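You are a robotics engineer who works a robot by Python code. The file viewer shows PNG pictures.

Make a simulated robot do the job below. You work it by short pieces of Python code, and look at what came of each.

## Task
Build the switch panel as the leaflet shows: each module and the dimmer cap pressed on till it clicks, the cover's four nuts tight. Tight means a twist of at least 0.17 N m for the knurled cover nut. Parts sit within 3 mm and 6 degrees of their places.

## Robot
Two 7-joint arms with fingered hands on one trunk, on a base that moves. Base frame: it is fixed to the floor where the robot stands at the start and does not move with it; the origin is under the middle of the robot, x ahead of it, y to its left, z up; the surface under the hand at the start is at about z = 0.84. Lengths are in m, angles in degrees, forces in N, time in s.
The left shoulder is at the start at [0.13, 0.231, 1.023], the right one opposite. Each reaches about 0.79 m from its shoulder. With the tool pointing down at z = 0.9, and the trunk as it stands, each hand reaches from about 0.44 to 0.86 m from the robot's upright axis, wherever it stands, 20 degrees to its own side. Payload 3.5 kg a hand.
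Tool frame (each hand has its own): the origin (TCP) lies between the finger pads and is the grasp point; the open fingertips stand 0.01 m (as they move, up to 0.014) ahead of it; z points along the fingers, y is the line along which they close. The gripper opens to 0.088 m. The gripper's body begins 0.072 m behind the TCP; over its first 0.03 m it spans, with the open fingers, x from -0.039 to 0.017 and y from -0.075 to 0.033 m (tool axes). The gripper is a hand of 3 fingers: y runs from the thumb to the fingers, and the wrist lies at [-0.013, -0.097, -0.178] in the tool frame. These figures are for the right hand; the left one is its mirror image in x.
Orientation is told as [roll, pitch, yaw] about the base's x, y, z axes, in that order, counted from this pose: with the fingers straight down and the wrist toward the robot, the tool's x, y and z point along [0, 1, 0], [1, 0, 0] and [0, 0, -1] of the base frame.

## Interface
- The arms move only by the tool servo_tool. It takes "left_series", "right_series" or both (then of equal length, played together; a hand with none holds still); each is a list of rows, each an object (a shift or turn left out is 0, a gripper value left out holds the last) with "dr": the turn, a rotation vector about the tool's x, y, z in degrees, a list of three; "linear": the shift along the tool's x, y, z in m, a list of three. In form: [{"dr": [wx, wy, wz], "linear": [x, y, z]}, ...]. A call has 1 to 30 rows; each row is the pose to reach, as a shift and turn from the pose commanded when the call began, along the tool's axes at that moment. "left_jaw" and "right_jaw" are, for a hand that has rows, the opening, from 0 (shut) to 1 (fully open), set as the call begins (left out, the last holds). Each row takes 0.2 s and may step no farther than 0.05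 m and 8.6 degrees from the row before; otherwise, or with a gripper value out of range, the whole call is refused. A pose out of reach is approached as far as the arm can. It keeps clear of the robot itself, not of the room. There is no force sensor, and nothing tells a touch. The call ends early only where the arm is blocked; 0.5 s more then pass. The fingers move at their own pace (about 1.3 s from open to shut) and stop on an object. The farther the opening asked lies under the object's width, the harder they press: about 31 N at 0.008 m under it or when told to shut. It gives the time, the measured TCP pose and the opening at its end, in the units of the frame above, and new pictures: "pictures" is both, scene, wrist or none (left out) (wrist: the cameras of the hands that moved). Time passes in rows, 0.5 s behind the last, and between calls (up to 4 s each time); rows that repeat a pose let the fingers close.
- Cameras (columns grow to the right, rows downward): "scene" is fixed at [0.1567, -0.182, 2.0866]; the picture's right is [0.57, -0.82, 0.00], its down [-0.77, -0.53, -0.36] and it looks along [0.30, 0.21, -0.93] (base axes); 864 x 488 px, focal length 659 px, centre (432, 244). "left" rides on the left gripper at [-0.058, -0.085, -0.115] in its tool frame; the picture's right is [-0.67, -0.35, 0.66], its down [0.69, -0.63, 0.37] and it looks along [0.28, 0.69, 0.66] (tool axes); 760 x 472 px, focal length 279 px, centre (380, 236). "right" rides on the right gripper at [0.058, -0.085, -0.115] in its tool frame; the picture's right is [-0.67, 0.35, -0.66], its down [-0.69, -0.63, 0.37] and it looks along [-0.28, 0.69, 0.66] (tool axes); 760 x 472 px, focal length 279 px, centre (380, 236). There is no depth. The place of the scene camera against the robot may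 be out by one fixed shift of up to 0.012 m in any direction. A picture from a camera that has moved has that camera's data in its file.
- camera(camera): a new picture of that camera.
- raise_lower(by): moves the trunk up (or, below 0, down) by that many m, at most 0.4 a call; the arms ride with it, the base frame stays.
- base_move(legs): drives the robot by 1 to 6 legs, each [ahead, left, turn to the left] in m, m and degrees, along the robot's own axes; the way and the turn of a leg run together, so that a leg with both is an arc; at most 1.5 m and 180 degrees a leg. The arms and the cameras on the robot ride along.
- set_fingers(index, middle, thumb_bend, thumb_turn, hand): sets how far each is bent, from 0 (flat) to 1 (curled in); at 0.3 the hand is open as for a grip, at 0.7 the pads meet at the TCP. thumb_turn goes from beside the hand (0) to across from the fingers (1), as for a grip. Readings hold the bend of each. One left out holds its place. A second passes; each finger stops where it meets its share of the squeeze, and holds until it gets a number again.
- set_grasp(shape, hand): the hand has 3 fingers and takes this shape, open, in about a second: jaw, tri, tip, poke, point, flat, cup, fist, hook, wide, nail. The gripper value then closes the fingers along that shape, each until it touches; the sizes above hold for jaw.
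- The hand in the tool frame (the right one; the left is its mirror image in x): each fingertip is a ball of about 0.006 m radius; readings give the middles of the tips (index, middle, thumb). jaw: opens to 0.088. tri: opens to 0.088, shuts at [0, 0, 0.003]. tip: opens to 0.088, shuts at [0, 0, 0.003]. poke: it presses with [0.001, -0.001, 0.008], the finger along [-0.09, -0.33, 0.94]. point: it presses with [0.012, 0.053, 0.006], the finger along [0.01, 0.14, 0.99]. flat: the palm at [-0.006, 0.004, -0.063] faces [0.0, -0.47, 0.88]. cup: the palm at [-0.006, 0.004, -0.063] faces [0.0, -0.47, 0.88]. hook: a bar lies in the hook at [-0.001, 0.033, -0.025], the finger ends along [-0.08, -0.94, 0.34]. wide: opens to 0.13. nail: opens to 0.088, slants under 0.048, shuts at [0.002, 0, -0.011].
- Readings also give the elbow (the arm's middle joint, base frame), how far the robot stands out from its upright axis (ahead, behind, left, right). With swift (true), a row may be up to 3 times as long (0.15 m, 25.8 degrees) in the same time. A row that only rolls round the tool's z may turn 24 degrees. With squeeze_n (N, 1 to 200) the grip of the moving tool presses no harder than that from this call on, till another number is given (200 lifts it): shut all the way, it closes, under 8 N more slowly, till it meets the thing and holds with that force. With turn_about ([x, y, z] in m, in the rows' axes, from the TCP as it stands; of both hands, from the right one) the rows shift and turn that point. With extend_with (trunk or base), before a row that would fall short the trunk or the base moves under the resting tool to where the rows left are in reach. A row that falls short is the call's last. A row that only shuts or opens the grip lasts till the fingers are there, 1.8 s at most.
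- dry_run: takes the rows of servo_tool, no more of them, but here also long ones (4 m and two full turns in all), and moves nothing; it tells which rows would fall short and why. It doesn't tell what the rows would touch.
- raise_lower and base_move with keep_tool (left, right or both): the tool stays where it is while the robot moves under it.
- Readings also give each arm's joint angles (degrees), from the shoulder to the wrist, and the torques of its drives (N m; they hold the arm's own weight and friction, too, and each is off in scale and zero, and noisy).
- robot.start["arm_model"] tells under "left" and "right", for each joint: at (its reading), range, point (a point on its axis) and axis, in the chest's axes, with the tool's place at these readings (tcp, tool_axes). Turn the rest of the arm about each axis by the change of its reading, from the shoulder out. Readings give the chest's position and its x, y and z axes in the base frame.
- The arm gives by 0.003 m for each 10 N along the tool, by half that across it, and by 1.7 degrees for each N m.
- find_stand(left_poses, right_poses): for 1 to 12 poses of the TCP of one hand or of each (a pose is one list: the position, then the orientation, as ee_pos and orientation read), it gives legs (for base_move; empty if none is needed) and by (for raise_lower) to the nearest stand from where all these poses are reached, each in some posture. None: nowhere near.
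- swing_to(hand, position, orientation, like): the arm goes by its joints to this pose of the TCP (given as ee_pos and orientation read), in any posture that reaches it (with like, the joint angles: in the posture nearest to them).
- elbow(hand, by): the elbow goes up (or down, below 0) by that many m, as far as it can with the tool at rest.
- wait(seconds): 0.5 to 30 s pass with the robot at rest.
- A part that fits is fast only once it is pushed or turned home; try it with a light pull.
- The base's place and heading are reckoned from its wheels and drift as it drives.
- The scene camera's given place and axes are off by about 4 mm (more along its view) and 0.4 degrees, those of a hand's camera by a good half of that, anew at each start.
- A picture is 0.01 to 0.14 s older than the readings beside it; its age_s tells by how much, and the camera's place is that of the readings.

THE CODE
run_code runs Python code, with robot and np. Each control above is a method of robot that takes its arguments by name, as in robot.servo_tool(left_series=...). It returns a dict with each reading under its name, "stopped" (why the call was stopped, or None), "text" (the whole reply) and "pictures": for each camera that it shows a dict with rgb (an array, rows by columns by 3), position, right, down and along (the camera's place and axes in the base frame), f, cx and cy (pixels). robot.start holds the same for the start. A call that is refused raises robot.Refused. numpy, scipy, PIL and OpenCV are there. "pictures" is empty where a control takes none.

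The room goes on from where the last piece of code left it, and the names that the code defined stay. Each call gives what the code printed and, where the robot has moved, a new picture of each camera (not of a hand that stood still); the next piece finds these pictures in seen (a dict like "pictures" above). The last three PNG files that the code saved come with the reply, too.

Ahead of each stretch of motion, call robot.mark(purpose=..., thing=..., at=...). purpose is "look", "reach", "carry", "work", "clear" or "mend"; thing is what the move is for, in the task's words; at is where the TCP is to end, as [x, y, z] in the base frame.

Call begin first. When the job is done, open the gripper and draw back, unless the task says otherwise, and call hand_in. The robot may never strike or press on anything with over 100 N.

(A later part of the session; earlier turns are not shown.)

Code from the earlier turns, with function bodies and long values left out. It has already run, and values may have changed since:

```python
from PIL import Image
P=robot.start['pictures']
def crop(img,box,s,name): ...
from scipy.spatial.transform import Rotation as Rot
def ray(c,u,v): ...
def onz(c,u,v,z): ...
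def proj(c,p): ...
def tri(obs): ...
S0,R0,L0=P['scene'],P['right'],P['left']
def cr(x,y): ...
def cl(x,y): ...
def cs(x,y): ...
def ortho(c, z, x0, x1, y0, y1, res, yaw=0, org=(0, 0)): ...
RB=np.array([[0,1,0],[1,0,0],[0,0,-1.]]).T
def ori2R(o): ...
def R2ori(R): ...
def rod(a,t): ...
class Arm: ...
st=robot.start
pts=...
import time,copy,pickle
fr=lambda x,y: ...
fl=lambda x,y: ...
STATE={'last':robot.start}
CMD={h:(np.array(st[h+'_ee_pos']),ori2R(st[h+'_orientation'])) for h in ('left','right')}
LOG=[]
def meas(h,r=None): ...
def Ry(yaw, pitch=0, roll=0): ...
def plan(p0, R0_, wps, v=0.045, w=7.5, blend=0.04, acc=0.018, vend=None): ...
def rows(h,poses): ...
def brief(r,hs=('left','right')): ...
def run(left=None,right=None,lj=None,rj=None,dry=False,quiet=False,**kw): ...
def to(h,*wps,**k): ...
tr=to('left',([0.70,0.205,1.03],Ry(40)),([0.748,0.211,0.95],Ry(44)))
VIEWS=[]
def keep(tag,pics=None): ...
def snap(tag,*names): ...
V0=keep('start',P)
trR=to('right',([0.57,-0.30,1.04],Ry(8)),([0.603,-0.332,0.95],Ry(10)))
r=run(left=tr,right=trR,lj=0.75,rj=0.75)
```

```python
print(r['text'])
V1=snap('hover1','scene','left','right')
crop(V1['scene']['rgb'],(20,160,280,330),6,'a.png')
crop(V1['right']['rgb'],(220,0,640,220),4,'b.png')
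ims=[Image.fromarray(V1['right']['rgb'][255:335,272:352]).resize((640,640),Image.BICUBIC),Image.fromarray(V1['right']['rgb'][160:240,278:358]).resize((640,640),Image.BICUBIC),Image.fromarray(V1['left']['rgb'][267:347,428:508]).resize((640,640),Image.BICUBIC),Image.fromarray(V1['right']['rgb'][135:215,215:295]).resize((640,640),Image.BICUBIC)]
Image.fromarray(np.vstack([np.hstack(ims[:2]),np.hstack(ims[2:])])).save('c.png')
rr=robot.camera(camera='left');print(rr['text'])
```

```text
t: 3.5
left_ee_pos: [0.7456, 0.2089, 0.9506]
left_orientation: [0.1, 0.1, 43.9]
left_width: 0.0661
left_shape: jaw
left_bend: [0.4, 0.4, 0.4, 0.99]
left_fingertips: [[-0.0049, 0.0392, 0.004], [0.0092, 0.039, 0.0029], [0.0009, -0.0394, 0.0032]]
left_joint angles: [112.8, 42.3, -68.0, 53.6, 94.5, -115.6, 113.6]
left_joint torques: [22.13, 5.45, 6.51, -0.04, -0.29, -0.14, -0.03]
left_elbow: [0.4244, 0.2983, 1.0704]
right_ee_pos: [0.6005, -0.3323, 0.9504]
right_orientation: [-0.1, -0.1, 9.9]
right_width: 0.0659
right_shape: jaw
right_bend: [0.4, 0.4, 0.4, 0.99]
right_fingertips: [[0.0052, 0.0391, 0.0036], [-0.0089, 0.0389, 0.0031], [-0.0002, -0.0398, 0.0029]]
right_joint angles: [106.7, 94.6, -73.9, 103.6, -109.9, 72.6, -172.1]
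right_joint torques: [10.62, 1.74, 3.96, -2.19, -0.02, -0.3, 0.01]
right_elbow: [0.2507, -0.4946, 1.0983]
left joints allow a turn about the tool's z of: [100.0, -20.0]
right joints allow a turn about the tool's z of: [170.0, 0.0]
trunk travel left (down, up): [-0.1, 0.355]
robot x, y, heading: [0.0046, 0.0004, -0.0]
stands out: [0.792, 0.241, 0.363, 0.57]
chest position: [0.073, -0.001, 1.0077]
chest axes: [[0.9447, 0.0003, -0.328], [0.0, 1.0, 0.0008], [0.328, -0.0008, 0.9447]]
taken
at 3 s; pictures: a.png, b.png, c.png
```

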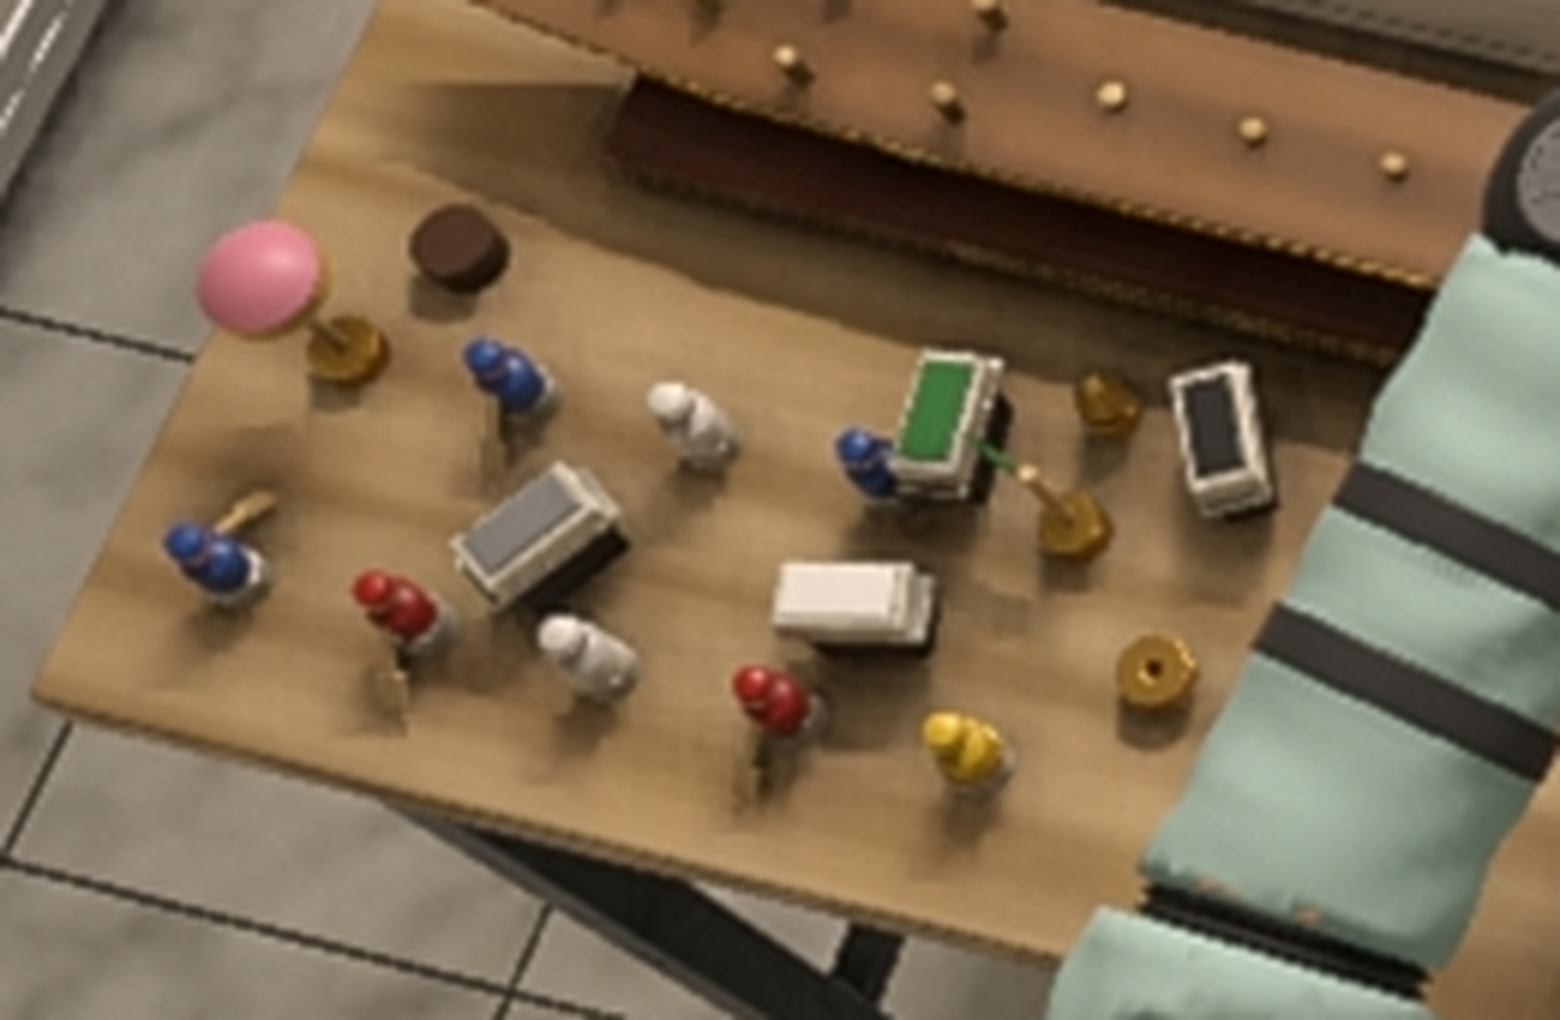

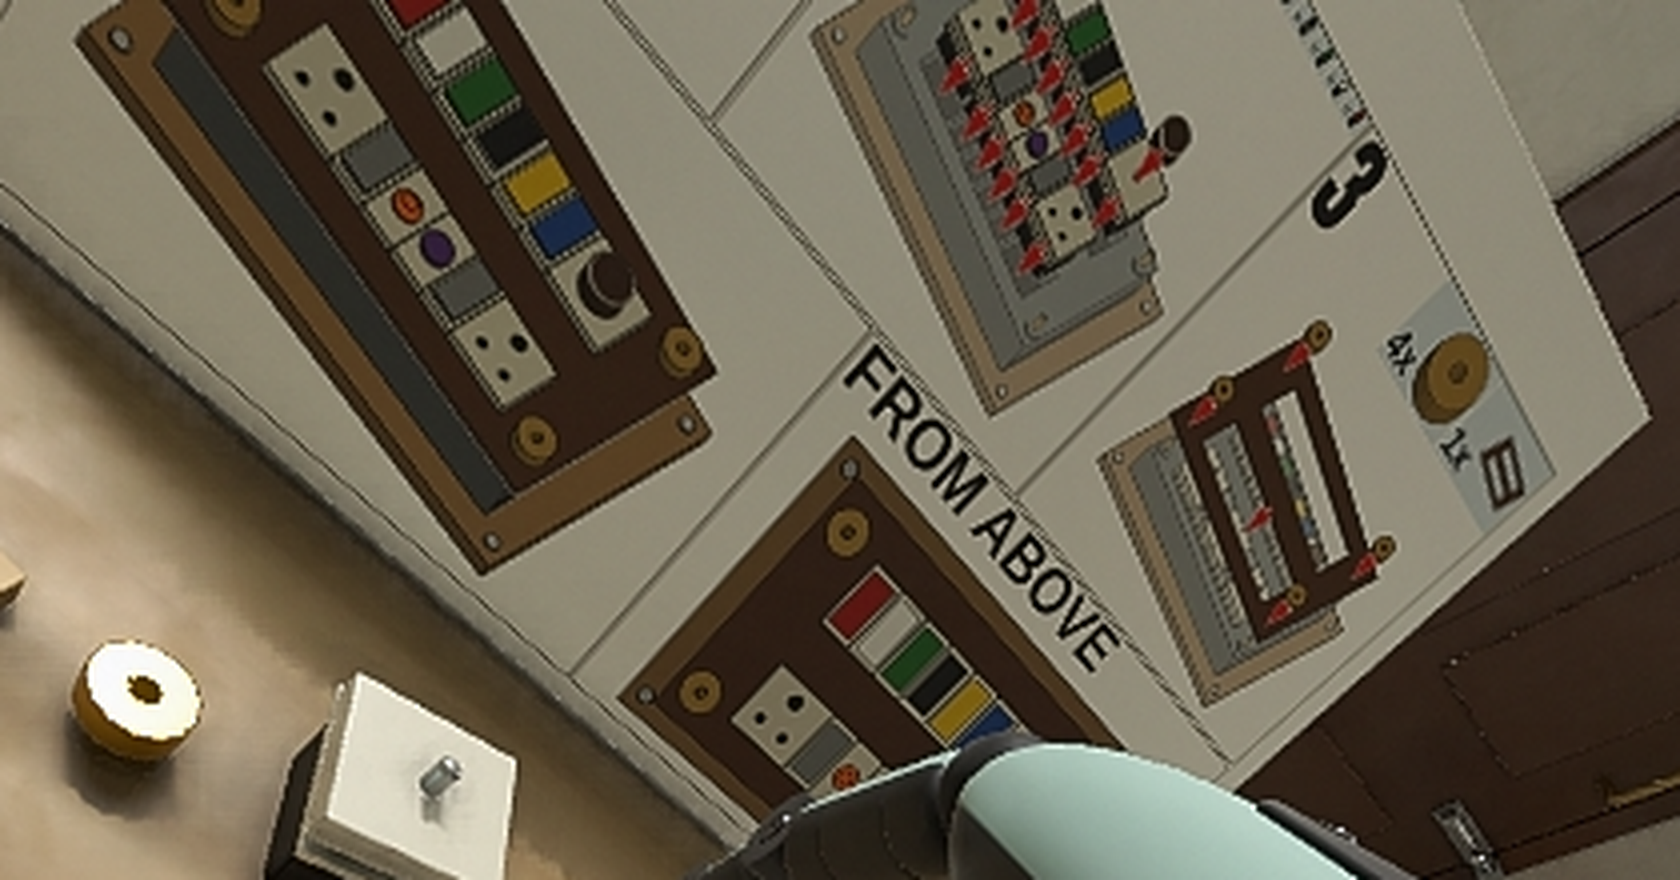

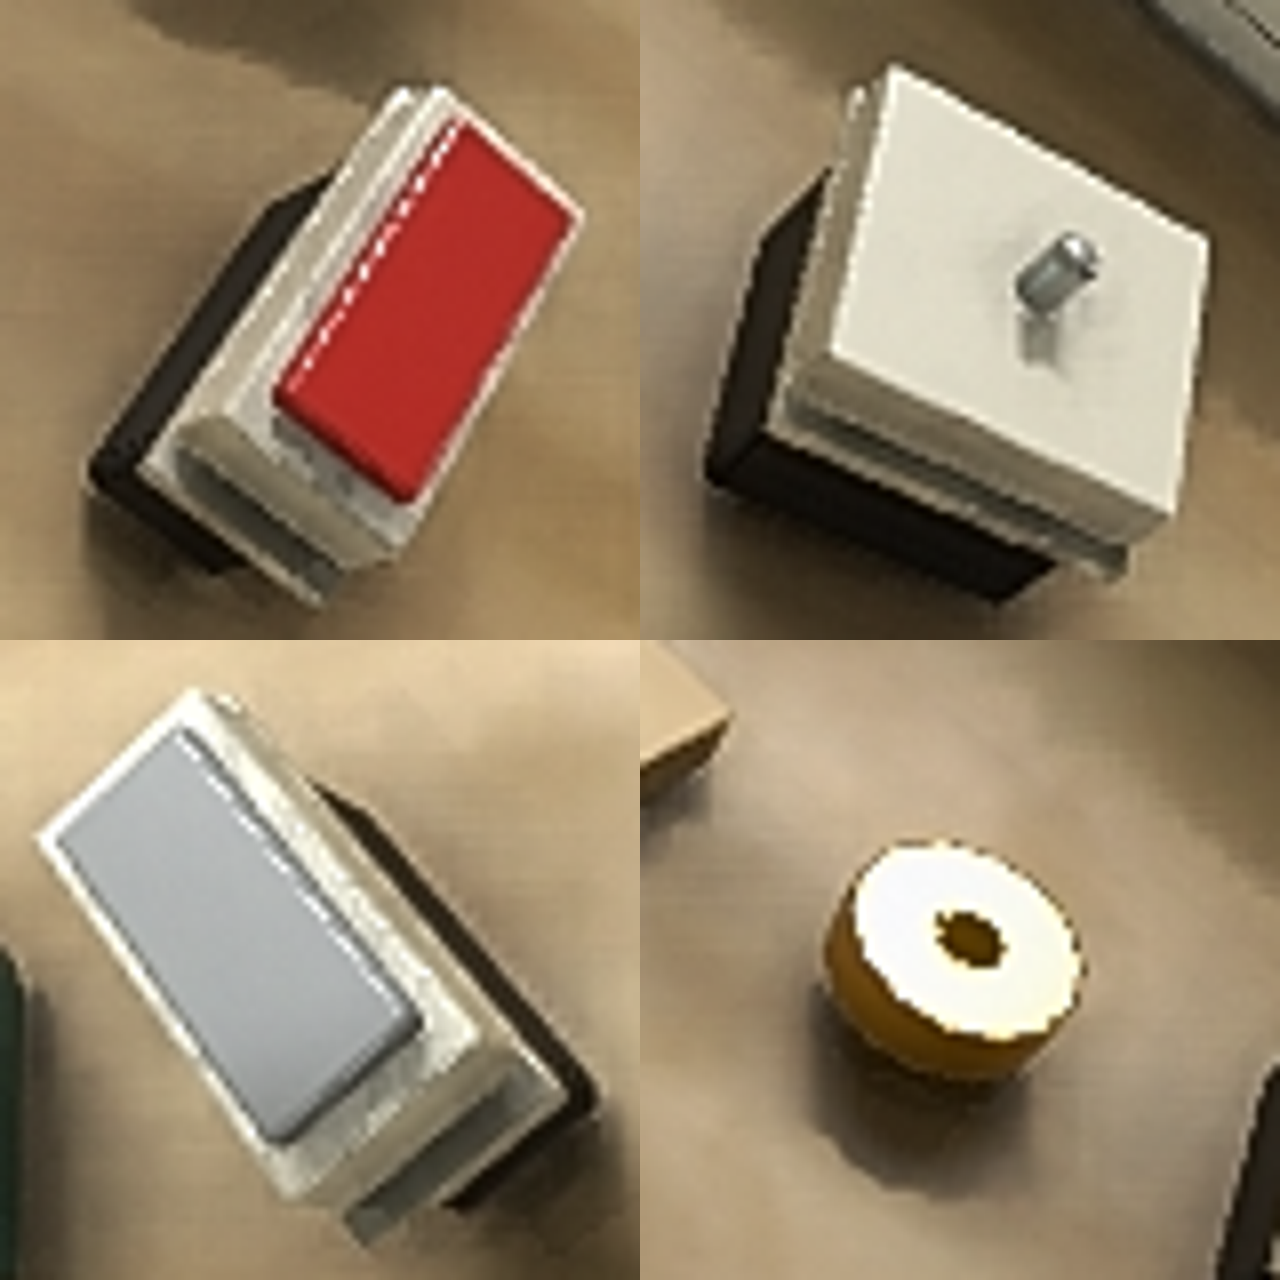

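```python
open('vis.py','w').write('''
import numpy as np, cv2
from PIL import Image, ImageDraw
from scipy.spatial.transform import Rotation as Rot
from scipy.optimize import least_squares
from scipy.ndimage import map_coordinates, gaussian_filter
def camM(c): return np.stack([c['right'],c['down'],c['along']],1)
def corr(c,d):
    # d: shift (mm) and turn (deg) in the camera's own axes
    M=camM(c);o=dict(c)
    o['position']=np.asarray(c['position'])+M@(np.asarray(d[:3])*1e-3)
    M2=M@Rot.from_rotvec(np.radians(d[3:6])).as_matrix()
    o['right'],o['down'],o['along']=M2.T
    return o
def proj(c,p):
    q=np.asarray(p)-c['position'];z=q@c['along']
    return np.stack([c['cx']+c['f']*(q@c['right'])/z,c['cy']+c['f']*(q@c['down'])/z],-1)
def poseRT(p):
    # x,y,z (mm), yaw, [roll,pitch]
    e=[p[4],p[5],p[3]] if len(p)>4 else [0,0,p[3]]
    return Rot.from_euler('xyz',e,degrees=True).as_matrix(),np.asarray(p[:3])*1e-3
def box_edges(b):
    (x0,x1),(y0,y1),(z0,z1)=b;E=[]
    for y,ny in ((y0,-1),(y1,1)):
        for z,nz in ((z0,-1),(z1,1)): E.append(((x0,y,z),(x1,y,z)))
    for x in (x0,x1):
        for z in (z0,z1): E.append(((x,y0,z),(x,y1,z)))
    for x in (x0,x1):
        for y in (y0,y1): E.append(((x,y,z0),(x,y,z1)))
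    return E
def hidden(o,Pts,boxes,eps=0.15):
    d=Pts-o;h=np.zeros(len(Pts),bool)
    for b in boxes:
        b=np.array(b,float);lo=b[:,0]+eps;hi=b[:,1]-eps
        with np.errstate(divide='ignore',invalid='ignore'):
            t1=(lo-o)/d;t2=(hi-o)/d
        tn=np.minimum(t1,t2).max(1);tf=np.maximum(t1,t2).min(1)
        h|=(tn<tf)&(tn<1)&(tf>0)
    return h
def lin(c):
    if '_f' not in c: c['_f']=gaussian_filter(c['rgb'].astype(np.float32),(0.5,0.5,0))
    return c['_f']
def search(img,uv,n,R,pol=None):
    s=np.arange(-R-1,R+1.01,0.25);t=np.stack([-n[:,1],n[:,0]],1)
    prof=0
    for k in (-1,0,1):
        q=uv[:,None,:]+s[None,:,None]*n[:,None,:]+k*t[:,None,:]-0.5
        prof=prof+np.stack([map_coordinates(img[...,ch],[q[...,1],q[...,0]],order=1,mode='nearest') for ch in range(3)],-1)/3
    g=prof[:,4:]-prof[:,:-4];sg=s[2:-2]
    m=np.linalg.norm(g,axis=2)/np.sqrt(3)
    if pol is not None:
        sl=g.sum(2)*pol[:,None];m=np.where((pol[:,None]!=0)&(sl<0),0,m)
    w=m*np.exp(-0.5*(sg/(R*0.9))**2)
    loc=np.zeros_like(m,bool);loc[:,1:-1]=(m[:,1:-1]>=m[:,2:])&(m[:,1:-1]>=m[:,:-2])
    i=np.clip(np.argmax(w*loc,1),2,len(sg)-3);r=np.arange(len(i))
    a,b,c_=m[r,i-2],m[r,i],m[r,i+2]
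    off=sg[i]+np.clip(0.5*(a-c_)/np.minimum(a-2*b+c_,-1e-6),-1,1)*0.5
    return off,b*loc[r,i]
class Prob:
    def __init__(s): s.x={};s.prior={};s.items=[];s.pts=[];s.extra=[]
    def var(s,k,v,sig=None,mean=None):
        s.x[k]=np.array(v,float)
        if sig is not None: s.prior[k]=(np.array(v if mean is None else mean,float),np.broadcast_to(np.array(sig,float),s.x[k].shape).copy())
    def cam(s,c,x=None):
        x=x or s.x;d=x['cam_'+c['name']]
        k='v_'+c['name']+c['tag']
        return corr(c,d+x[k] if k in x else d)
    def world(s,obj,Pm,x=None):
        x=x or s.x;R,t=poseRT(x[obj]);return (np.asarray(Pm)*1e-3)@R.T+t
    def add(s,c,obj,model,mask=None,w=1.0): s.items.append(dict(c=c,obj=obj,model=model,mask=mask,w=w))
    def addpt(s,c,obj,fn,uv,sig=0.4): s.pts.append((c,obj,fn,np.array(uv,float),sig))
    def sample(s,it,step=3.0):
        c=s.cam(it['c']);E,boxes,pol=it['model'](s.x);E=np.array(E,float)
        R,t=poseRT(s.x[it['obj']]);o=R.T@(c['position']-t)*1e3
        A=s.world(it['obj'],E[:,0]);B=s.world(it['obj'],E[:,1]);idx=[];ts=[]
        for i in range(len(E)):
            if min((A[i]-c['position'])@c['along'],(B[i]-c['position'])@c['along'])<0.02: continue
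            L=np.linalg.norm(proj(c,A[i])-proj(c,B[i]))
            if L<1.5: continue
            n=int(np.clip(L/step,1,25));m=min(1.5/L,0.3) if L>5 else 0
            tt=m+(1-2*m)*(np.arange(n)+0.5)/n;idx+=[i]*n;ts+=list(tt)
        idx=np.array(idx,int);ts=np.array(ts)
        Pm=E[idx,0]+ts[:,None]*(E[idx,1]-E[idx,0]);ok=~hidden(o,Pm,boxes)
        uv=proj(c,s.world(it['obj'],Pm));d=proj(c,s.world(it['obj'],Pm+0.01*(E[idx,1]-E[idx,0])))-uv
        n=np.stack([-d[:,1],d[:,0]],1);n/=np.linalg.norm(n,axis=1)[:,None]
        H,W=c['rgb'].shape[:2];ok&=(uv[:,0]>4)&(uv[:,0]<W-4)&(uv[:,1]>4)&(uv[:,1]<H-4)
        if it['mask'] is not None: ok&=~it['mask'][np.clip(uv[:,1].astype(int),0,H-1),np.clip(uv[:,0].astype(int),0,W-1)]
        pl=np.zeros(len(idx))
        if pol is not None:
            pv=np.array(pol,float)[idx];dd=proj(c,s.world(it['obj'],Pm+0.1*pv))-uv;pl=np.sign((dd*n).sum(1))*(np.abs(pv).sum(1)>0)
        return idx[ok],ts[ok],uv[ok],n[ok],pl[ok]
    def measure(s,R,thr=7):
        for it in s.items:
            idx,ts,uv,n,pl=s.sample(it)
            if len(idx)==0: it['m']=None;continue
            off,st=search(lin(it['c']),uv,n,R,pl);ok=st>thr
            it['m']=(idx[ok],ts[ok],(uv+off[:,None]*n)[ok],n[ok],np.clip(st[ok]/25,0.3,1))
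    def eres(s,it,x):
        idx,ts,q,n,w=it['m'];E=np.array(it['model'](x)[0],float)
        Pm=E[idx,0]+ts[:,None]*(E[idx,1]-E[idx,0])
        return ((proj(s.cam(it['c'],x),s.world(it['obj'],Pm,x))-q)*n).sum(1)
    def solve(s,free,edges=True):
        sz=[len(s.x[k]) for k in free];o=np.r_[0,np.cumsum(sz)]
        def un(v):
            x=dict(s.x)
            for i,k in enumerate(free): x[k]=v[o[i]:o[i+1]]
            return x
        def f(v):
            x=un(v);r=[]
            if edges:
                for it in s.items:
                    if it.get('m') is None or len(it['m'][0])==0: continue
                    e=s.eres(it,x)/0.4;r.append(np.sign(e)*np.sqrt(np.log1p(e*e))*it['m'][4]*it['w'])
            for c,obj,fn,uv,sig in s.pts:
                e=(proj(s.cam(c,x),s.world(obj,fn(x),x) if obj else fn(x)*1e-3)-uv)/sig;r.append(np.sign(e)*np.sqrt(2*(np.sqrt(1+e*e)-1)))
            for k in free:
                if k in s.prior: r.append((x[k]-s.prior[k][0])/s.prior[k][1])
            for fn in s.extra: r.append(np.atleast_1d(fn(x)))
            return np.concatenate(r)
        v0=np.concatenate([s.x[k] for k in free])
        R=least_squares(lambda d:f(v0+d),np.zeros_like(v0),method='lm' ,max_nfev=15*(len(v0)+1),xtol=1e-4,ftol=1e-5,diff_step=None) if False else None
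        v=v0.copy();r=f(v);lam=1e-3
        for k in range(12):
            J=np.stack([(f(v+np.eye(len(v))[j]*1e-3)-r)/1e-3 for j in range(len(v))],1);H=J.T@J;g=J.T@r
            for _ in range(8):
                d=-np.linalg.solve(H+lam*np.eye(len(v)),g);r2=f(v+d)
                if r2@r2<r@r: lam*=0.3;break
                lam=lam*10+1e-3
            else: break
            done=r@r-r2@r2<0.02;v=v+d;r=r2
            if done:break
        s.x.update(un(v));sd=np.sqrt(np.diag(np.linalg.inv(H+1e-9*np.eye(len(v)))))
        s.sd={k:sd[o[i]:o[i+1]] for i,k in enumerate(free)}
    def fit(s,free,Rs=(3,2,1.5)):
        for R in Rs: s.measure(R);s.solve(free)
    def report(s,free=()):
        for k in free: print(k,np.round(s.x[k],2),'+-',np.round(s.sd[k],2))
        for it in s.items:
            if it.get('m') is not None and len(it['m'][0]):
                e=s.eres(it,s.x);print('  ',it['c']['name'],it['c']['tag'],it['obj'],'n',len(e),'med',round(float(np.median(np.abs(e))),2))
    def draw(s,c,box,sc,only=None):
        x0,y0,x1,y1=box
        im=Image.fromarray(c['rgb']).crop(box).resize((int((x1-x0)*sc),int((y1-y0)*sc)),Image.BICUBIC);d=ImageDraw.Draw(im)
        for it in s.items:
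            if it['c'] is not c or (only and it['obj'] not in only): continue
            idx,ts,uv,n,pl=s.sample(it,1.5)
            for u,v in (uv-[x0,y0])*sc: d.ellipse([u-1.3,v-1.3,u+1.3,v+1.3],fill=(0,255,255))
        return im
    def around(s,c,obj,size=90,out=640,z=20):
        u,v=proj(s.cam(c),s.world(obj,[0,0,z])).astype(int)
        return s.draw(c,(u-size//2,v-size//2,u+size//2,v+size//2),out/(size//2*2))
def tile(ims,n=2):
    w=max(i.width for i in ims);h=max(i.height for i in ims);o=Image.new('RGB',(w*min(n,len(ims)),h*((len(ims)+n-1)//n)))
    for k,i in enumerate(ims): o.paste(i,(k%n*w,k//n*h))
    return o
''')
import sys,importlib
sys.path.insert(0,'.')
import vis;importlib.reload(vis)
from vis import Prob,corr,box_edges,tile,poseRT
# geometry (mm): gm = body L, body W, body H, lip L, lip H, face L, W, total H
def mod_model(n=1):
    def m(x):
        Lb,Wb,Hb,Ll,Hl,Lf,W,H=x['gm'];e=(n-1)*22.5;Wb=Wb+e;W=W+e
        B=[((-Lb/2,Lb/2),(-Wb/2,Wb/2),(0,Hb)),((-Ll/2,Ll/2),(-W/2,W/2),(Hb,Hb+Hl)),((-Lf/2,Lf/2),(-W/2,W/2),(Hb+Hl,H))]
        e0,e1,e2=[box_edges(b) for b in B]
        E=[e0[i] for i in (0,2,4,6,8,9,10,11)]+[e1[i] for i in (0,2,4,6,5,7)]+[e2[i] for i in (1,3,5,7,8,9,10,11)]
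        return E,B,None
    return m
M1,M2=mod_model(1),mod_model(2)
# gp = pitch, wall, pocket length, row pitch, grid half u, grid half v
def panel_model(skip=()):
    def m(x):
        p,wl,L,rp,hu,hv=x['gp'];E=[];pol=[]
        for row,cells in ((1,[1]*6+[2]),(-1,[2,1,1,1,1,2])):
            y=4*p
            for j,n in enumerate(cells):
                y1,y0=y-wl/2,y-n*p+wl/2;y-=n*p;x0,x1=row*rp/2-L/2,row*rp/2+L/2
                if (row,j) in skip: continue
                E+=[((x0,y0,0),(x1,y0,0)),((x0,y1,0),(x1,y1,0)),((x0,y0,0),(x0,y1,0)),((x1,y0,0),(x1,y1,0))]
                pol+=[(0,-1,0),(0,1,0),(-1,0,0),(1,0,0)]
        E+=[((-hu,-hv,0),(hu,-hv,0)),((-hu,hv,0),(hu,hv,0)),((-hu,-hv,0),(-hu,hv,0)),((hu,-hv,0),(hu,hv,0))];pol+=[(0,0,0)]*4
        return E,[],pol
    return m
PM=panel_model()
# gc = half u, half v, window half v, window inner u, window outer u
def cover_model(x):
    hu,hv,wv,ui,uo,th=x['gc'];E=[]
    for (x0,x1,y) in ((-hu,hu,hv),(ui,uo,wv),(-uo,-ui,wv)):
        E+=[((x0,-y,0),(x1,-y,0)),((x0,y,0),(x1,y,0)),((x0,-y,0),(x0,y,0)),((x1,-y,0),(x1,y,0))]
    return E,[],None
pb=Prob()
for h in ('left','right'): pb.var('cam_'+h,np.zeros(6),[2,2,2,.25,.25,.25])
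pb.var('cam_scene',np.zeros(6),[8,8,10,.4,.4,.4])
pb.var('gm',[36.5,18,22,48,2,42,22,34],[3,2,4,3,1,3,1,4])
pb.var('gp',[22.5,3,38,73,71,123],[1,1,2,2,3,3])
pb.var('gc',[79,130,90.5,14.2,58.3,3],[3,3,3,2,2,1])
pb.var('panel',[465.7,-55,898,21]);pb.var('cover',[650,50,875,21])
pb.var('gray1',[748,211,845,44]);pb.var('red',[612,-335,845,10]);pb.var('dimmer',[685,-280,845,33])
pb.var('ztab',[845])
def mp(kind,sx,sy,n=1):
    def f(x):
        Lb,Wb,Hb,Ll,Hl,Lf,W,H=x['gm'];e=(n-1)*22.5
        return np.array({'top':[sx*Lf/2,sy*(W+e)/2,H],'lip':[sx*Ll/2,sy*(W+e)/2,Hb+Hl],'bot':[sx*Lb/2,sy*(Wb+e)/2,0]}[kind])
    return f
Lc,Rc=V1['left'],V1['right']
for k,sx,sy,x,y in (('top',1,1,33,837),('top',1,-1,195,685),('top',-1,-1,483,1035),('top',-1,1,285,1200),('lip',-1,-1,566,1092),('bot',-1,-1,603,1103),('bot',1,-1,360,803),('bot',-1,1,455,1215)):
    pb.addpt(Lc,'gray1',mp(k,sx,sy),(428+x/8,267+(y-640)/8),0.6)
for k,sx,sy,x,y in (('top',1,1,440,85),('top',1,-1,587,212),('top',-1,-1,398,553),('top',-1,1,215,412),('lip',-1,1,137,465),('bot',-1,1,88,478),('bot',1,1,272,203),('bot',-1,-1,215,575)):
    pb.addpt(Rc,'red',mp(k,sx,sy),(272+x/8,255+y/8),0.6)
for k,sx,sy,x,y in (('top',1,1,893,65),('top',1,-1,1212,240),('top',-1,-1,1173,515),('top',-1,1,833,352),('bot',-1,1,703,478),('bot',-1,-1,997,607),('bot',1,1,762,240)):
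    pb.addpt(Rc,'dimmer',mp(k,sx,sy,2),(278+(x-640)/8,160+y/8),0.6)
for k,sx,sy,o in (('top',-1,1,fr(672,247)),('top',-1,1,fl(1232,235)),('top',-1,-1,fr(822,297)),('top',-1,-1,fl(1250,143)),('top',1,1,fr(665,62)),('top',1,1,fl(1055,275)),('bot',-1,1,fr(645,397)),('bot',-1,1,fl(1335,322))):
    pb.addpt(V0['right'] if o[0] is R0 else V0['left'],'gray1',mp(k,sx,sy),o[1:],0.6)
for sx,sy,x,y in ((1,1,153,108),(1,-1,270,93),(-1,-1,313,298),(-1,1,188,318)): pb.addpt(V0['scene'],'gray1',mp('top',sx,sy),(423+x/12,125+y/12),0.6)
for sx,sy,x,y in ((1,1,132,592),(1,-1,382,597),(-1,-1,405,825),(-1,1,143,826)): pb.addpt(V0['scene'],'dimmer',mp('top',sx,sy,2),(608+x/10.909,272+(y-480)/10.909),0.6)
for sx,sy,x,y in ((1,1,683,597),(1,-1,857,633),(-1,-1,878,838),(-1,1,697,820)): pb.addpt(V0['right'],'dimmer',mp('top',sx,sy,2),(357+(x-480)/10.667,250+(y-480)/10.667),0.6)
def pp(su,e,sv): return lambda x:np.array([su*x['gp'][3]/2+e*x['gp'][2]/2,sv*(4*x['gp'][0]-x['gp'][1]/2),0])
nm=lambda o:V0['right'] if o[0] is R0 else V0['left'] if o[0] is L0 else V0['scene']
for k,f in (('pocketFL',pp(1,1,1)),('pocketFLn',pp(1,-1,1)),('pocketFR',pp(1,1,-1)),('pocketNL',pp(-1,1,1))):
    for o in pts[k]: pb.addpt(nm(o),'panel',f,o[1:],0.6)
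for o in pts['coverNR']: pb.addpt(nm(o),'cover',lambda x:np.array([-x['gc'][0],-x['gc'][1],0]),o[1:],0.8)
for o,su,sv in ((cl(575,935),-1,1),(cl(238,817),1,1),(cl(535,302),1,-1)): pb.addpt(nm(o),'cover',lambda x,su=su,sv=sv:np.array([su*x['gc'][0],sv*x['gc'][1],0]),o[1:],0.8)
pb.extra=[lambda x:np.array([x[k][2]-x['ztab'][0] for k in ('gray1','red','dimmer')])/0.05]
free=['cam_left','cam_right','cam_scene','gm','gp','gc','panel','cover','gray1','red','dimmer','ztab']
pb.solve(free,edges=False);pb.report(free)
```

```text
Traceback (most recent call last):
  File "code11", line 222, in <module>
    for o in pts[k]: pb.addpt(nm(o),'panel',f,o[1:],0.6)
             ~~~^^^
IndexError: only integers, slices (`:`), ellipsis (`...`), numpy.newaxis (`None`) and integer or boolean arrays are valid indices
at 3 s; pictures: none, as the robot has not moved
```

```python
PT={'pocketFL':[cr(561,256),cl(973,764),cs(211,168)],'pocketFLn':[cr(481,373),cl(1161,797),cs(193,242)],'pocketFR':[cr(1156,487),cl(1321,177)],'pocketNL':[cr(390,500),cl(1381,840)],'coverNR':[cr(1199,331),cl(969,260),cs(631,115)]}
for k,f in (('pocketFL',pp(1,1,1)),('pocketFLn',pp(1,-1,1)),('pocketFR',pp(1,1,-1)),('pocketNL',pp(-1,1,1))):
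    for o in PT[k]: pb.addpt(nm(o),'panel',f,o[1:],0.6)
for o in PT['coverNR']: pb.addpt(nm(o),'cover',lambda x:np.array([-x['gc'][0],-x['gc'][1],0]),o[1:],0.8)
for o,su,sv in ((cl(575,935),-1,1),(cl(238,817),1,1),(cl(535,302),1,-1)): pb.addpt(nm(o),'cover',lambda x,su=su,sv=sv:np.array([su*x['gc'][0],sv*x['gc'][1],0]),o[1:],0.8)
pb.extra=[lambda x:np.array([x[k][2]-x['ztab'][0] for k in ('gray1','red','dimmer')])/0.05]
free=['cam_left','cam_right','cam_scene','gm','gp','gc','panel','cover','gray1','red','dimmer','ztab']
pb.solve(free,edges=False);pb.report(free)
for c in (V0['left'],V0['right'],V1['scene']):
    pb.add(c,'panel',PM);pb.add(c,'cover',cover_model)
pb.add(V1['left'],'cover',cover_model);pb.add(V1['right'],'cover',cover_model)
for c in (V0['left'],V0['right'],V0['scene'],V1['left']): pb.add(c,'gray1',M1)
for c in (V0['scene'],V1['right']): pb.add(c,'red',M1)
for c in (V0['scene'],V1['right'],V0['right']): pb.add(c,'dimmer',M2)
for c in (V0['left'],V0['right'],V1['left'],V1['right']): pb.var('v_'+c['name']+c['tag'],np.zeros(6),[.3,.3,.3,.06,.06,.06]);free.append('v_'+c['name']+c['tag'])
t=time.time();pb.fit(free,(2.5,1.5,1.2));pb.report(free);print(time.time()-t)
tile([pb.around(V1['left'],'gray1'),pb.around(V1['right'],'red'),pb.around(V1['right'],'dimmer'),pb.around(V0['right'],'gray1',50)]).save('a.png')
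pb.draw(V0['right'],(0,60,340,400),4).save('b.png')
pb.draw(V1['scene'],(370,120,680,400),4).save('c.png')
```

```text
cam_left [-0.06 -0.82  2.92  0.04  0.07  0.08] +- [1.36 1.39 1.36 0.16 0.14 0.16]
cam_right [ 1.7   1.16 -1.26 -0.15  0.25 -0.03] +- [1.58 1.63 1.39 0.1  0.12 0.13]
cam_scene [-1.64 -7.26  2.52  0.25  0.03 -0.18] +- [5.59 5.36 3.3  0.23 0.24 0.16]
gm [37.03 17.59 20.57 47.33  1.91 41.53 21.77 35.86] +- [0.45 0.4  1.66 1.21 0.97 0.34 0.29 0.48]
gp [ 23.08   2.93  37.99  74.43  71.   123.  ] +- [0.19 0.99 0.52 0.58 3.   3.  ]
gc [ 79.36 132.42  90.5   14.2   58.3    3.  ] +- [0.79 0.8  3.   2.   2.   1.  ]
panel [466.44 -58.52 891.94  20.81] +- [1.33 1.43 2.52 0.21]
cover [658.58  50.46 866.44  21.18] +- [2.18 1.29 3.12 0.27]
gray1 [755.09 209.37 842.39  45.82] +- [1.15 1.06 2.02 0.44]
red [ 623.97 -337.33  842.38   10.54] +- [1.46 1.54 2.02 0.54]
dimmer [ 691.79 -277.35  842.39   34.08] +- [1.47 1.37 2.02 0.47]
ztab [842.39] +- [2.02]
cam_left [ 0.55 -1.84  2.05  0.16 -0.14  0.29] +- [1.19 1.04 1.17 0.09 0.08 0.08]
cam_right [ 0.03  0.72 -2.17 -0.19  0.4   0.25] +- [1.31 1.27 1.31 0.09 0.08 0.08]
cam_scene [-16.4    2.81   8.29   0.72   0.7   -0.19] +- [2.72 2.52 2.21 0.1  0.11 0.09]
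gm [36.65 18.04 23.35 49.16  0.07 41.86 21.98 35.89] +- [0.25 0.14 0.28 0.26 0.17 0.14 0.09 0.23]
gp [ 22.93   3.27  38.73  73.84  71.72 124.49] +- [0.04 0.04 0.08 0.13 0.13 0.21]
gc [ 79.77 132.46  92.6   14.88  59.55   3.  ] +- [0.14 0.2  0.15 0.08 0.12 1.  ]
panel [465.49 -57.36 894.75  20.64] +- [1.07 1.08 1.52 0.09]
cover [660.58  49.97 867.29  20.68] +- [0.97 0.94 1.51 0.1 ]
gray1 [755.97 209.11 843.28  46.38] +- [0.88 0.84 1.58 0.19]
red [ 622.6  -335.75  843.27   10.15] +- [1.38 1.38 1.58 0.21]
dimmer [ 690.54 -276.23  843.27   33.86] +- [1.35 1.29 1.58 0.21]
ztab [843.27] +- [1.58]
v_leftstart [-0.02  0.01  0.02  0.01 -0.    0.03] +- [0.29 0.29 0.29 0.06 0.06 0.05]
v_rightstart [-0.01  0.04  0.13 -0.05  0.02  0.02] +- [0.26 0.27 0.27 0.05 0.05 0.05]
v_lefthover1 [ 0.03 -0.06  0.02  0.   -0.   -0.01] +- [0.29 0.29 0.29 0.06 0.06 0.05]
v_righthover1 [ 0.01 -0.02 -0.18  0.04 -0.   -0.  ] +- [0.27 0.28 0.28 0.05 0.05 0.05]
   left start panel n 410 med 0.11
   left start cover n 227 med 0.08
   right start panel n 584 med 0.06
   right start cover n 216 med 0.12
   scene hover1 panel n 346 med 0.22
   scene hover1 cover n 194 med 0.17
   left hover1 cover n 30 med 0.19
   right hover1 cover n 4 med 0.05
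   left start gray1 n 41 med 0.14
   right start gray1 n 55 med 0.15
   scene start gray1 n 38 med 0.37
   left hover1 gray1 n 122 med 0.08
   scene start red n 40 med 0.29
   right hover1 red n 113 med 0.09
   scene start dimmer n 60 med 0.26
   right hover1 dimmer n 134 med 0.1
   right start dimmer n 56 med 0.2
16.074933767318726
at 3 s; pictures: a.png, b.png, c.png
```

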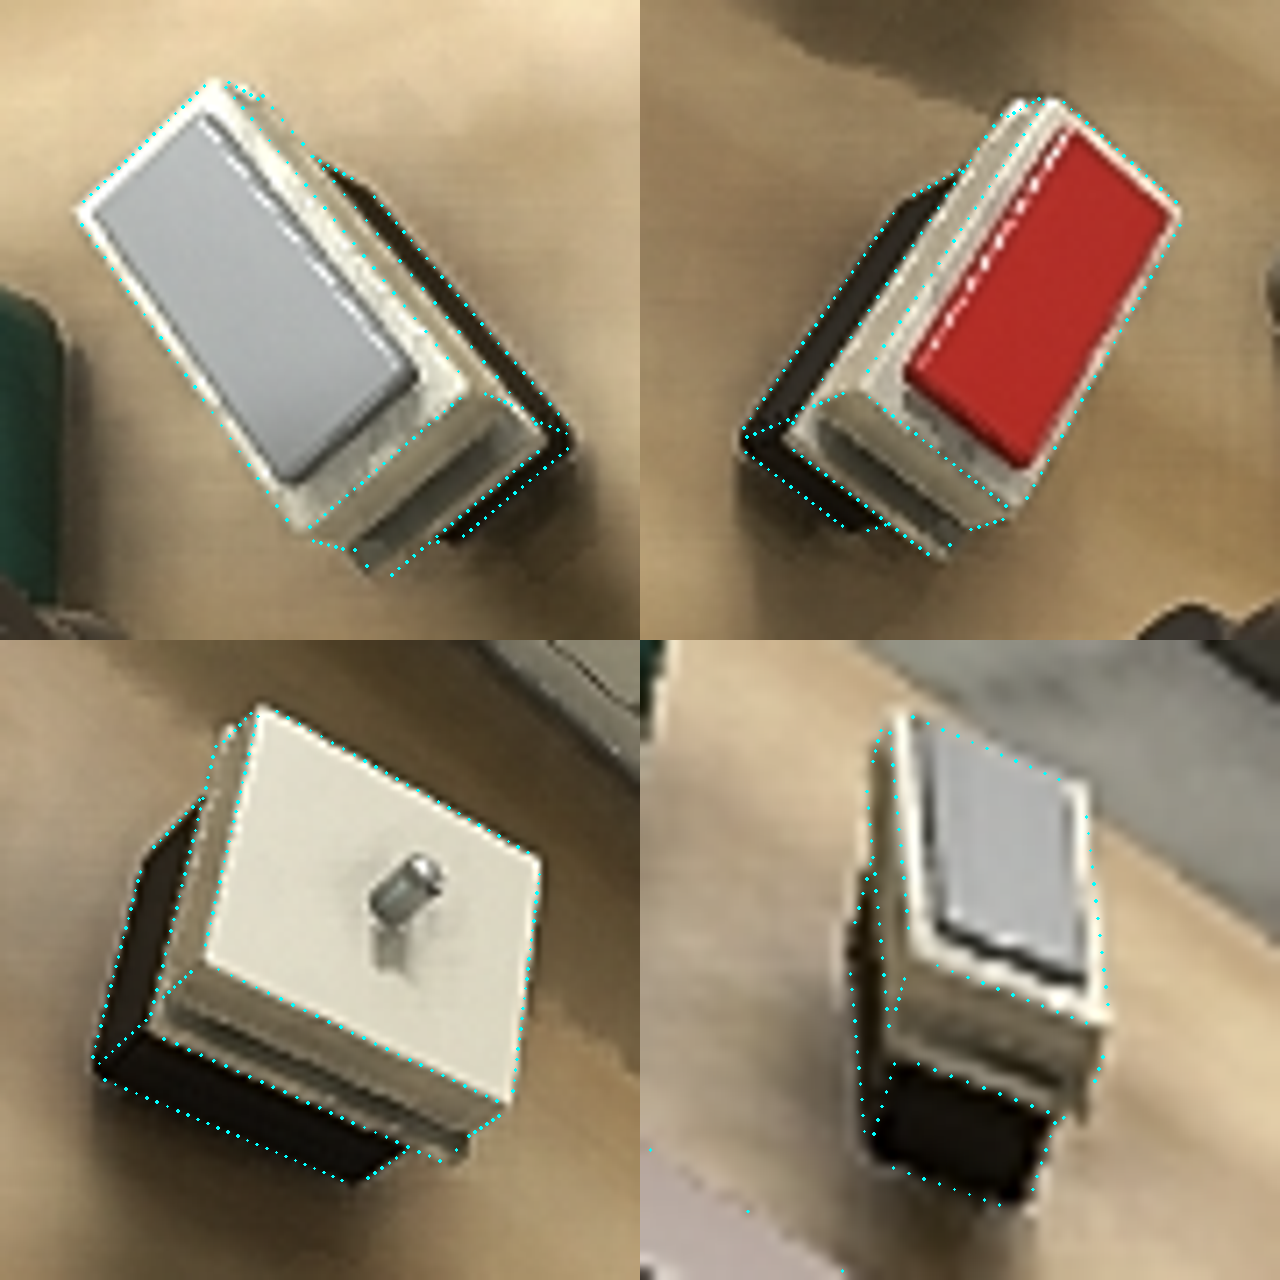

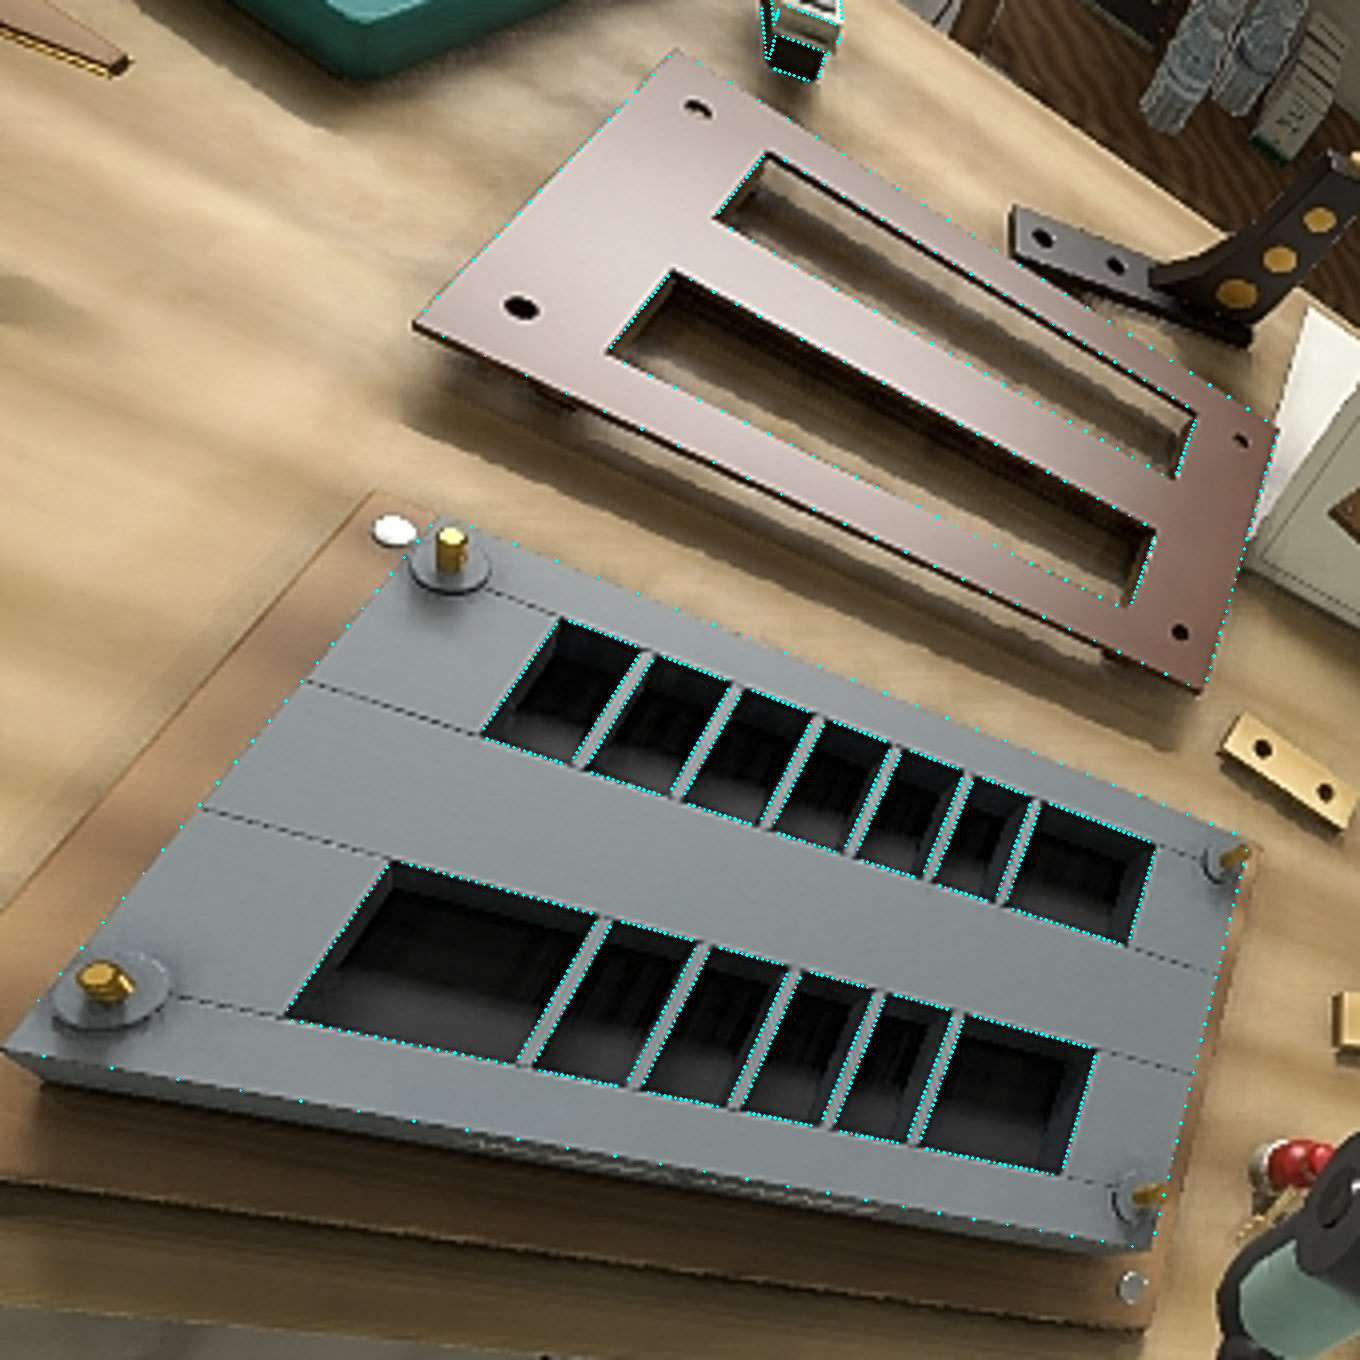

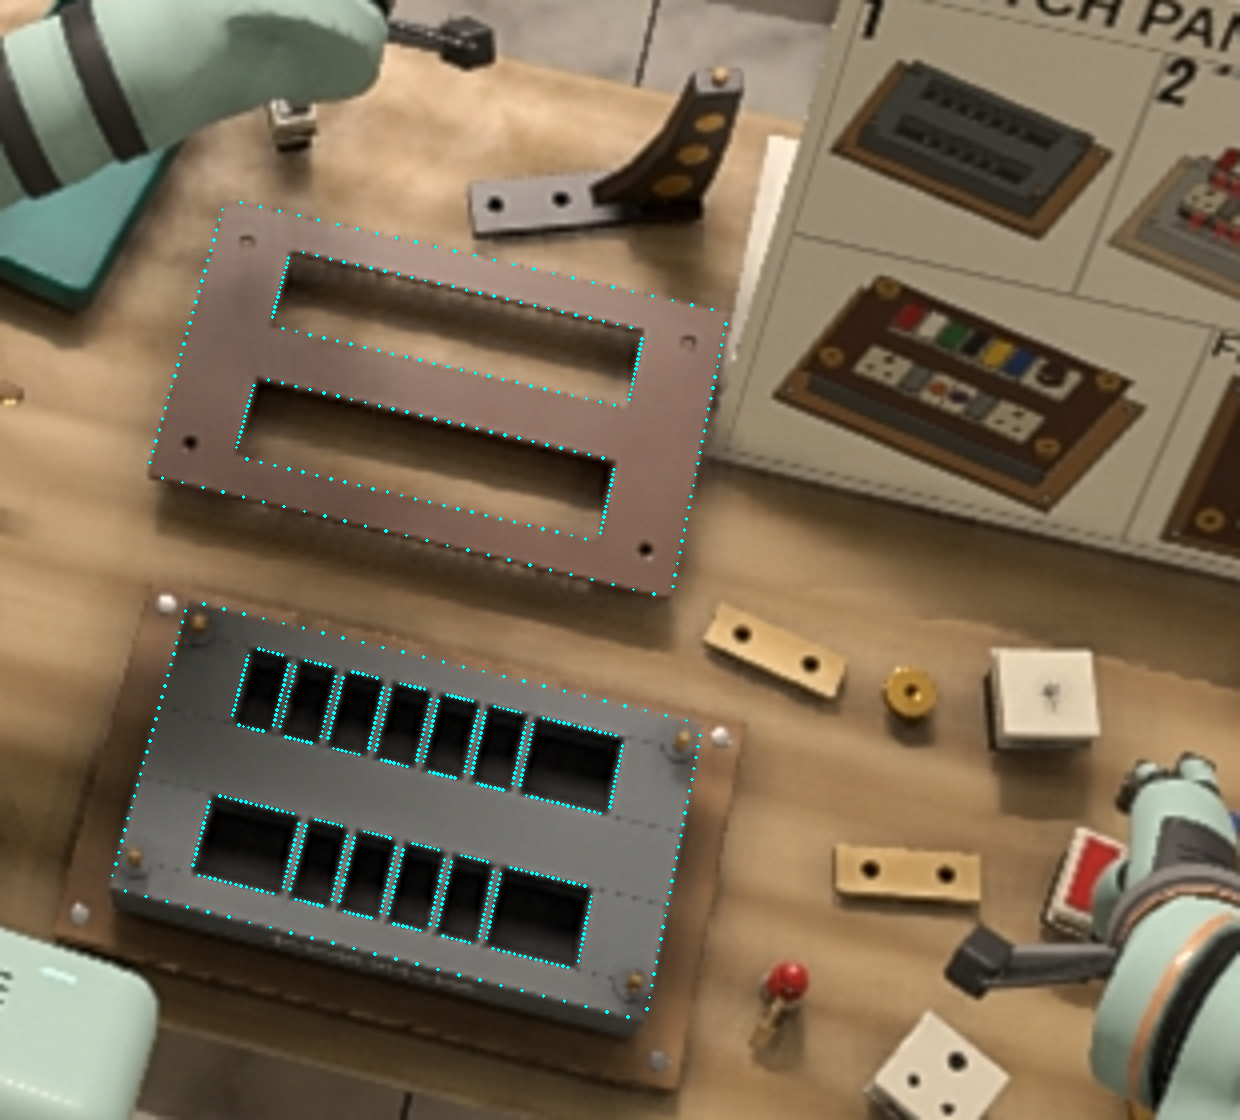

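```python
def rebase(*hs):
    for h in hs or ('left','right'): CMD[h]=meas(h)
def grasp_pose(obj,h,dz=34.2,flip=0):
    x=pb.x[obj];R=Ry(x[3]+flip)
    p=np.array([x[0],x[1],x[2]+dz])*1e-3
    p=p+R[:,0]*(0.001 if h=='right' else -0.001)
    return p,R
rebase()
gl,gr=grasp_pose('gray1','left'),grasp_pose('red','right')
up=lambda g,d:(g[0]+[0,0,d],g[1])
tl=to('left',up(gl,0.03),gl,v=0.03,acc=0.012,vend=0.007);tr=to('right',up(gr,0.03),gr,v=0.03,acc=0.012,vend=0.007)
run(left=tl,right=tr,dry=True)
robot.mark(purpose='reach',thing='grey blank module and red switch module',at=gl[0].tolist())
r=run(left=tl,right=tr)
```

```text
6 rows; every row is in reach
left fingertips at the last pose, as now bent (base frame): [[0.789, 0.235, 0.874], [0.779, 0.244, 0.875], [0.731, 0.182, 0.875]]
right fingertips at the last pose, as now bent (base frame): [[0.661, -0.323, 0.876], [0.663, -0.337, 0.876], [0.584, -0.342, 0.876]]
left t 5.2 pos [0.7584 0.2104 0.8778] ori [-0.1, 0.0, 46.3] w 0.0661 err mm [1.7 2.  0.3] q [107.0, 39.8, -69.3, 52.2, 88.3, -108.7, 115.2]
right t 5.2 pos [ 0.6234 -0.3337  0.8784] ori [0.0, 0.1, 10.2] w 0.0659 err mm [1.  1.1 0.9] q [102.2, 91.2, -80.3, 101.5, -110.6, 60.1, -167.0]
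left joints allow a turn about the tool's z of: [100.0, -20.0]
right joints allow a turn about the tool's z of: [170.0, 0.0]
at 5 s; pictures: scene, right, left
```

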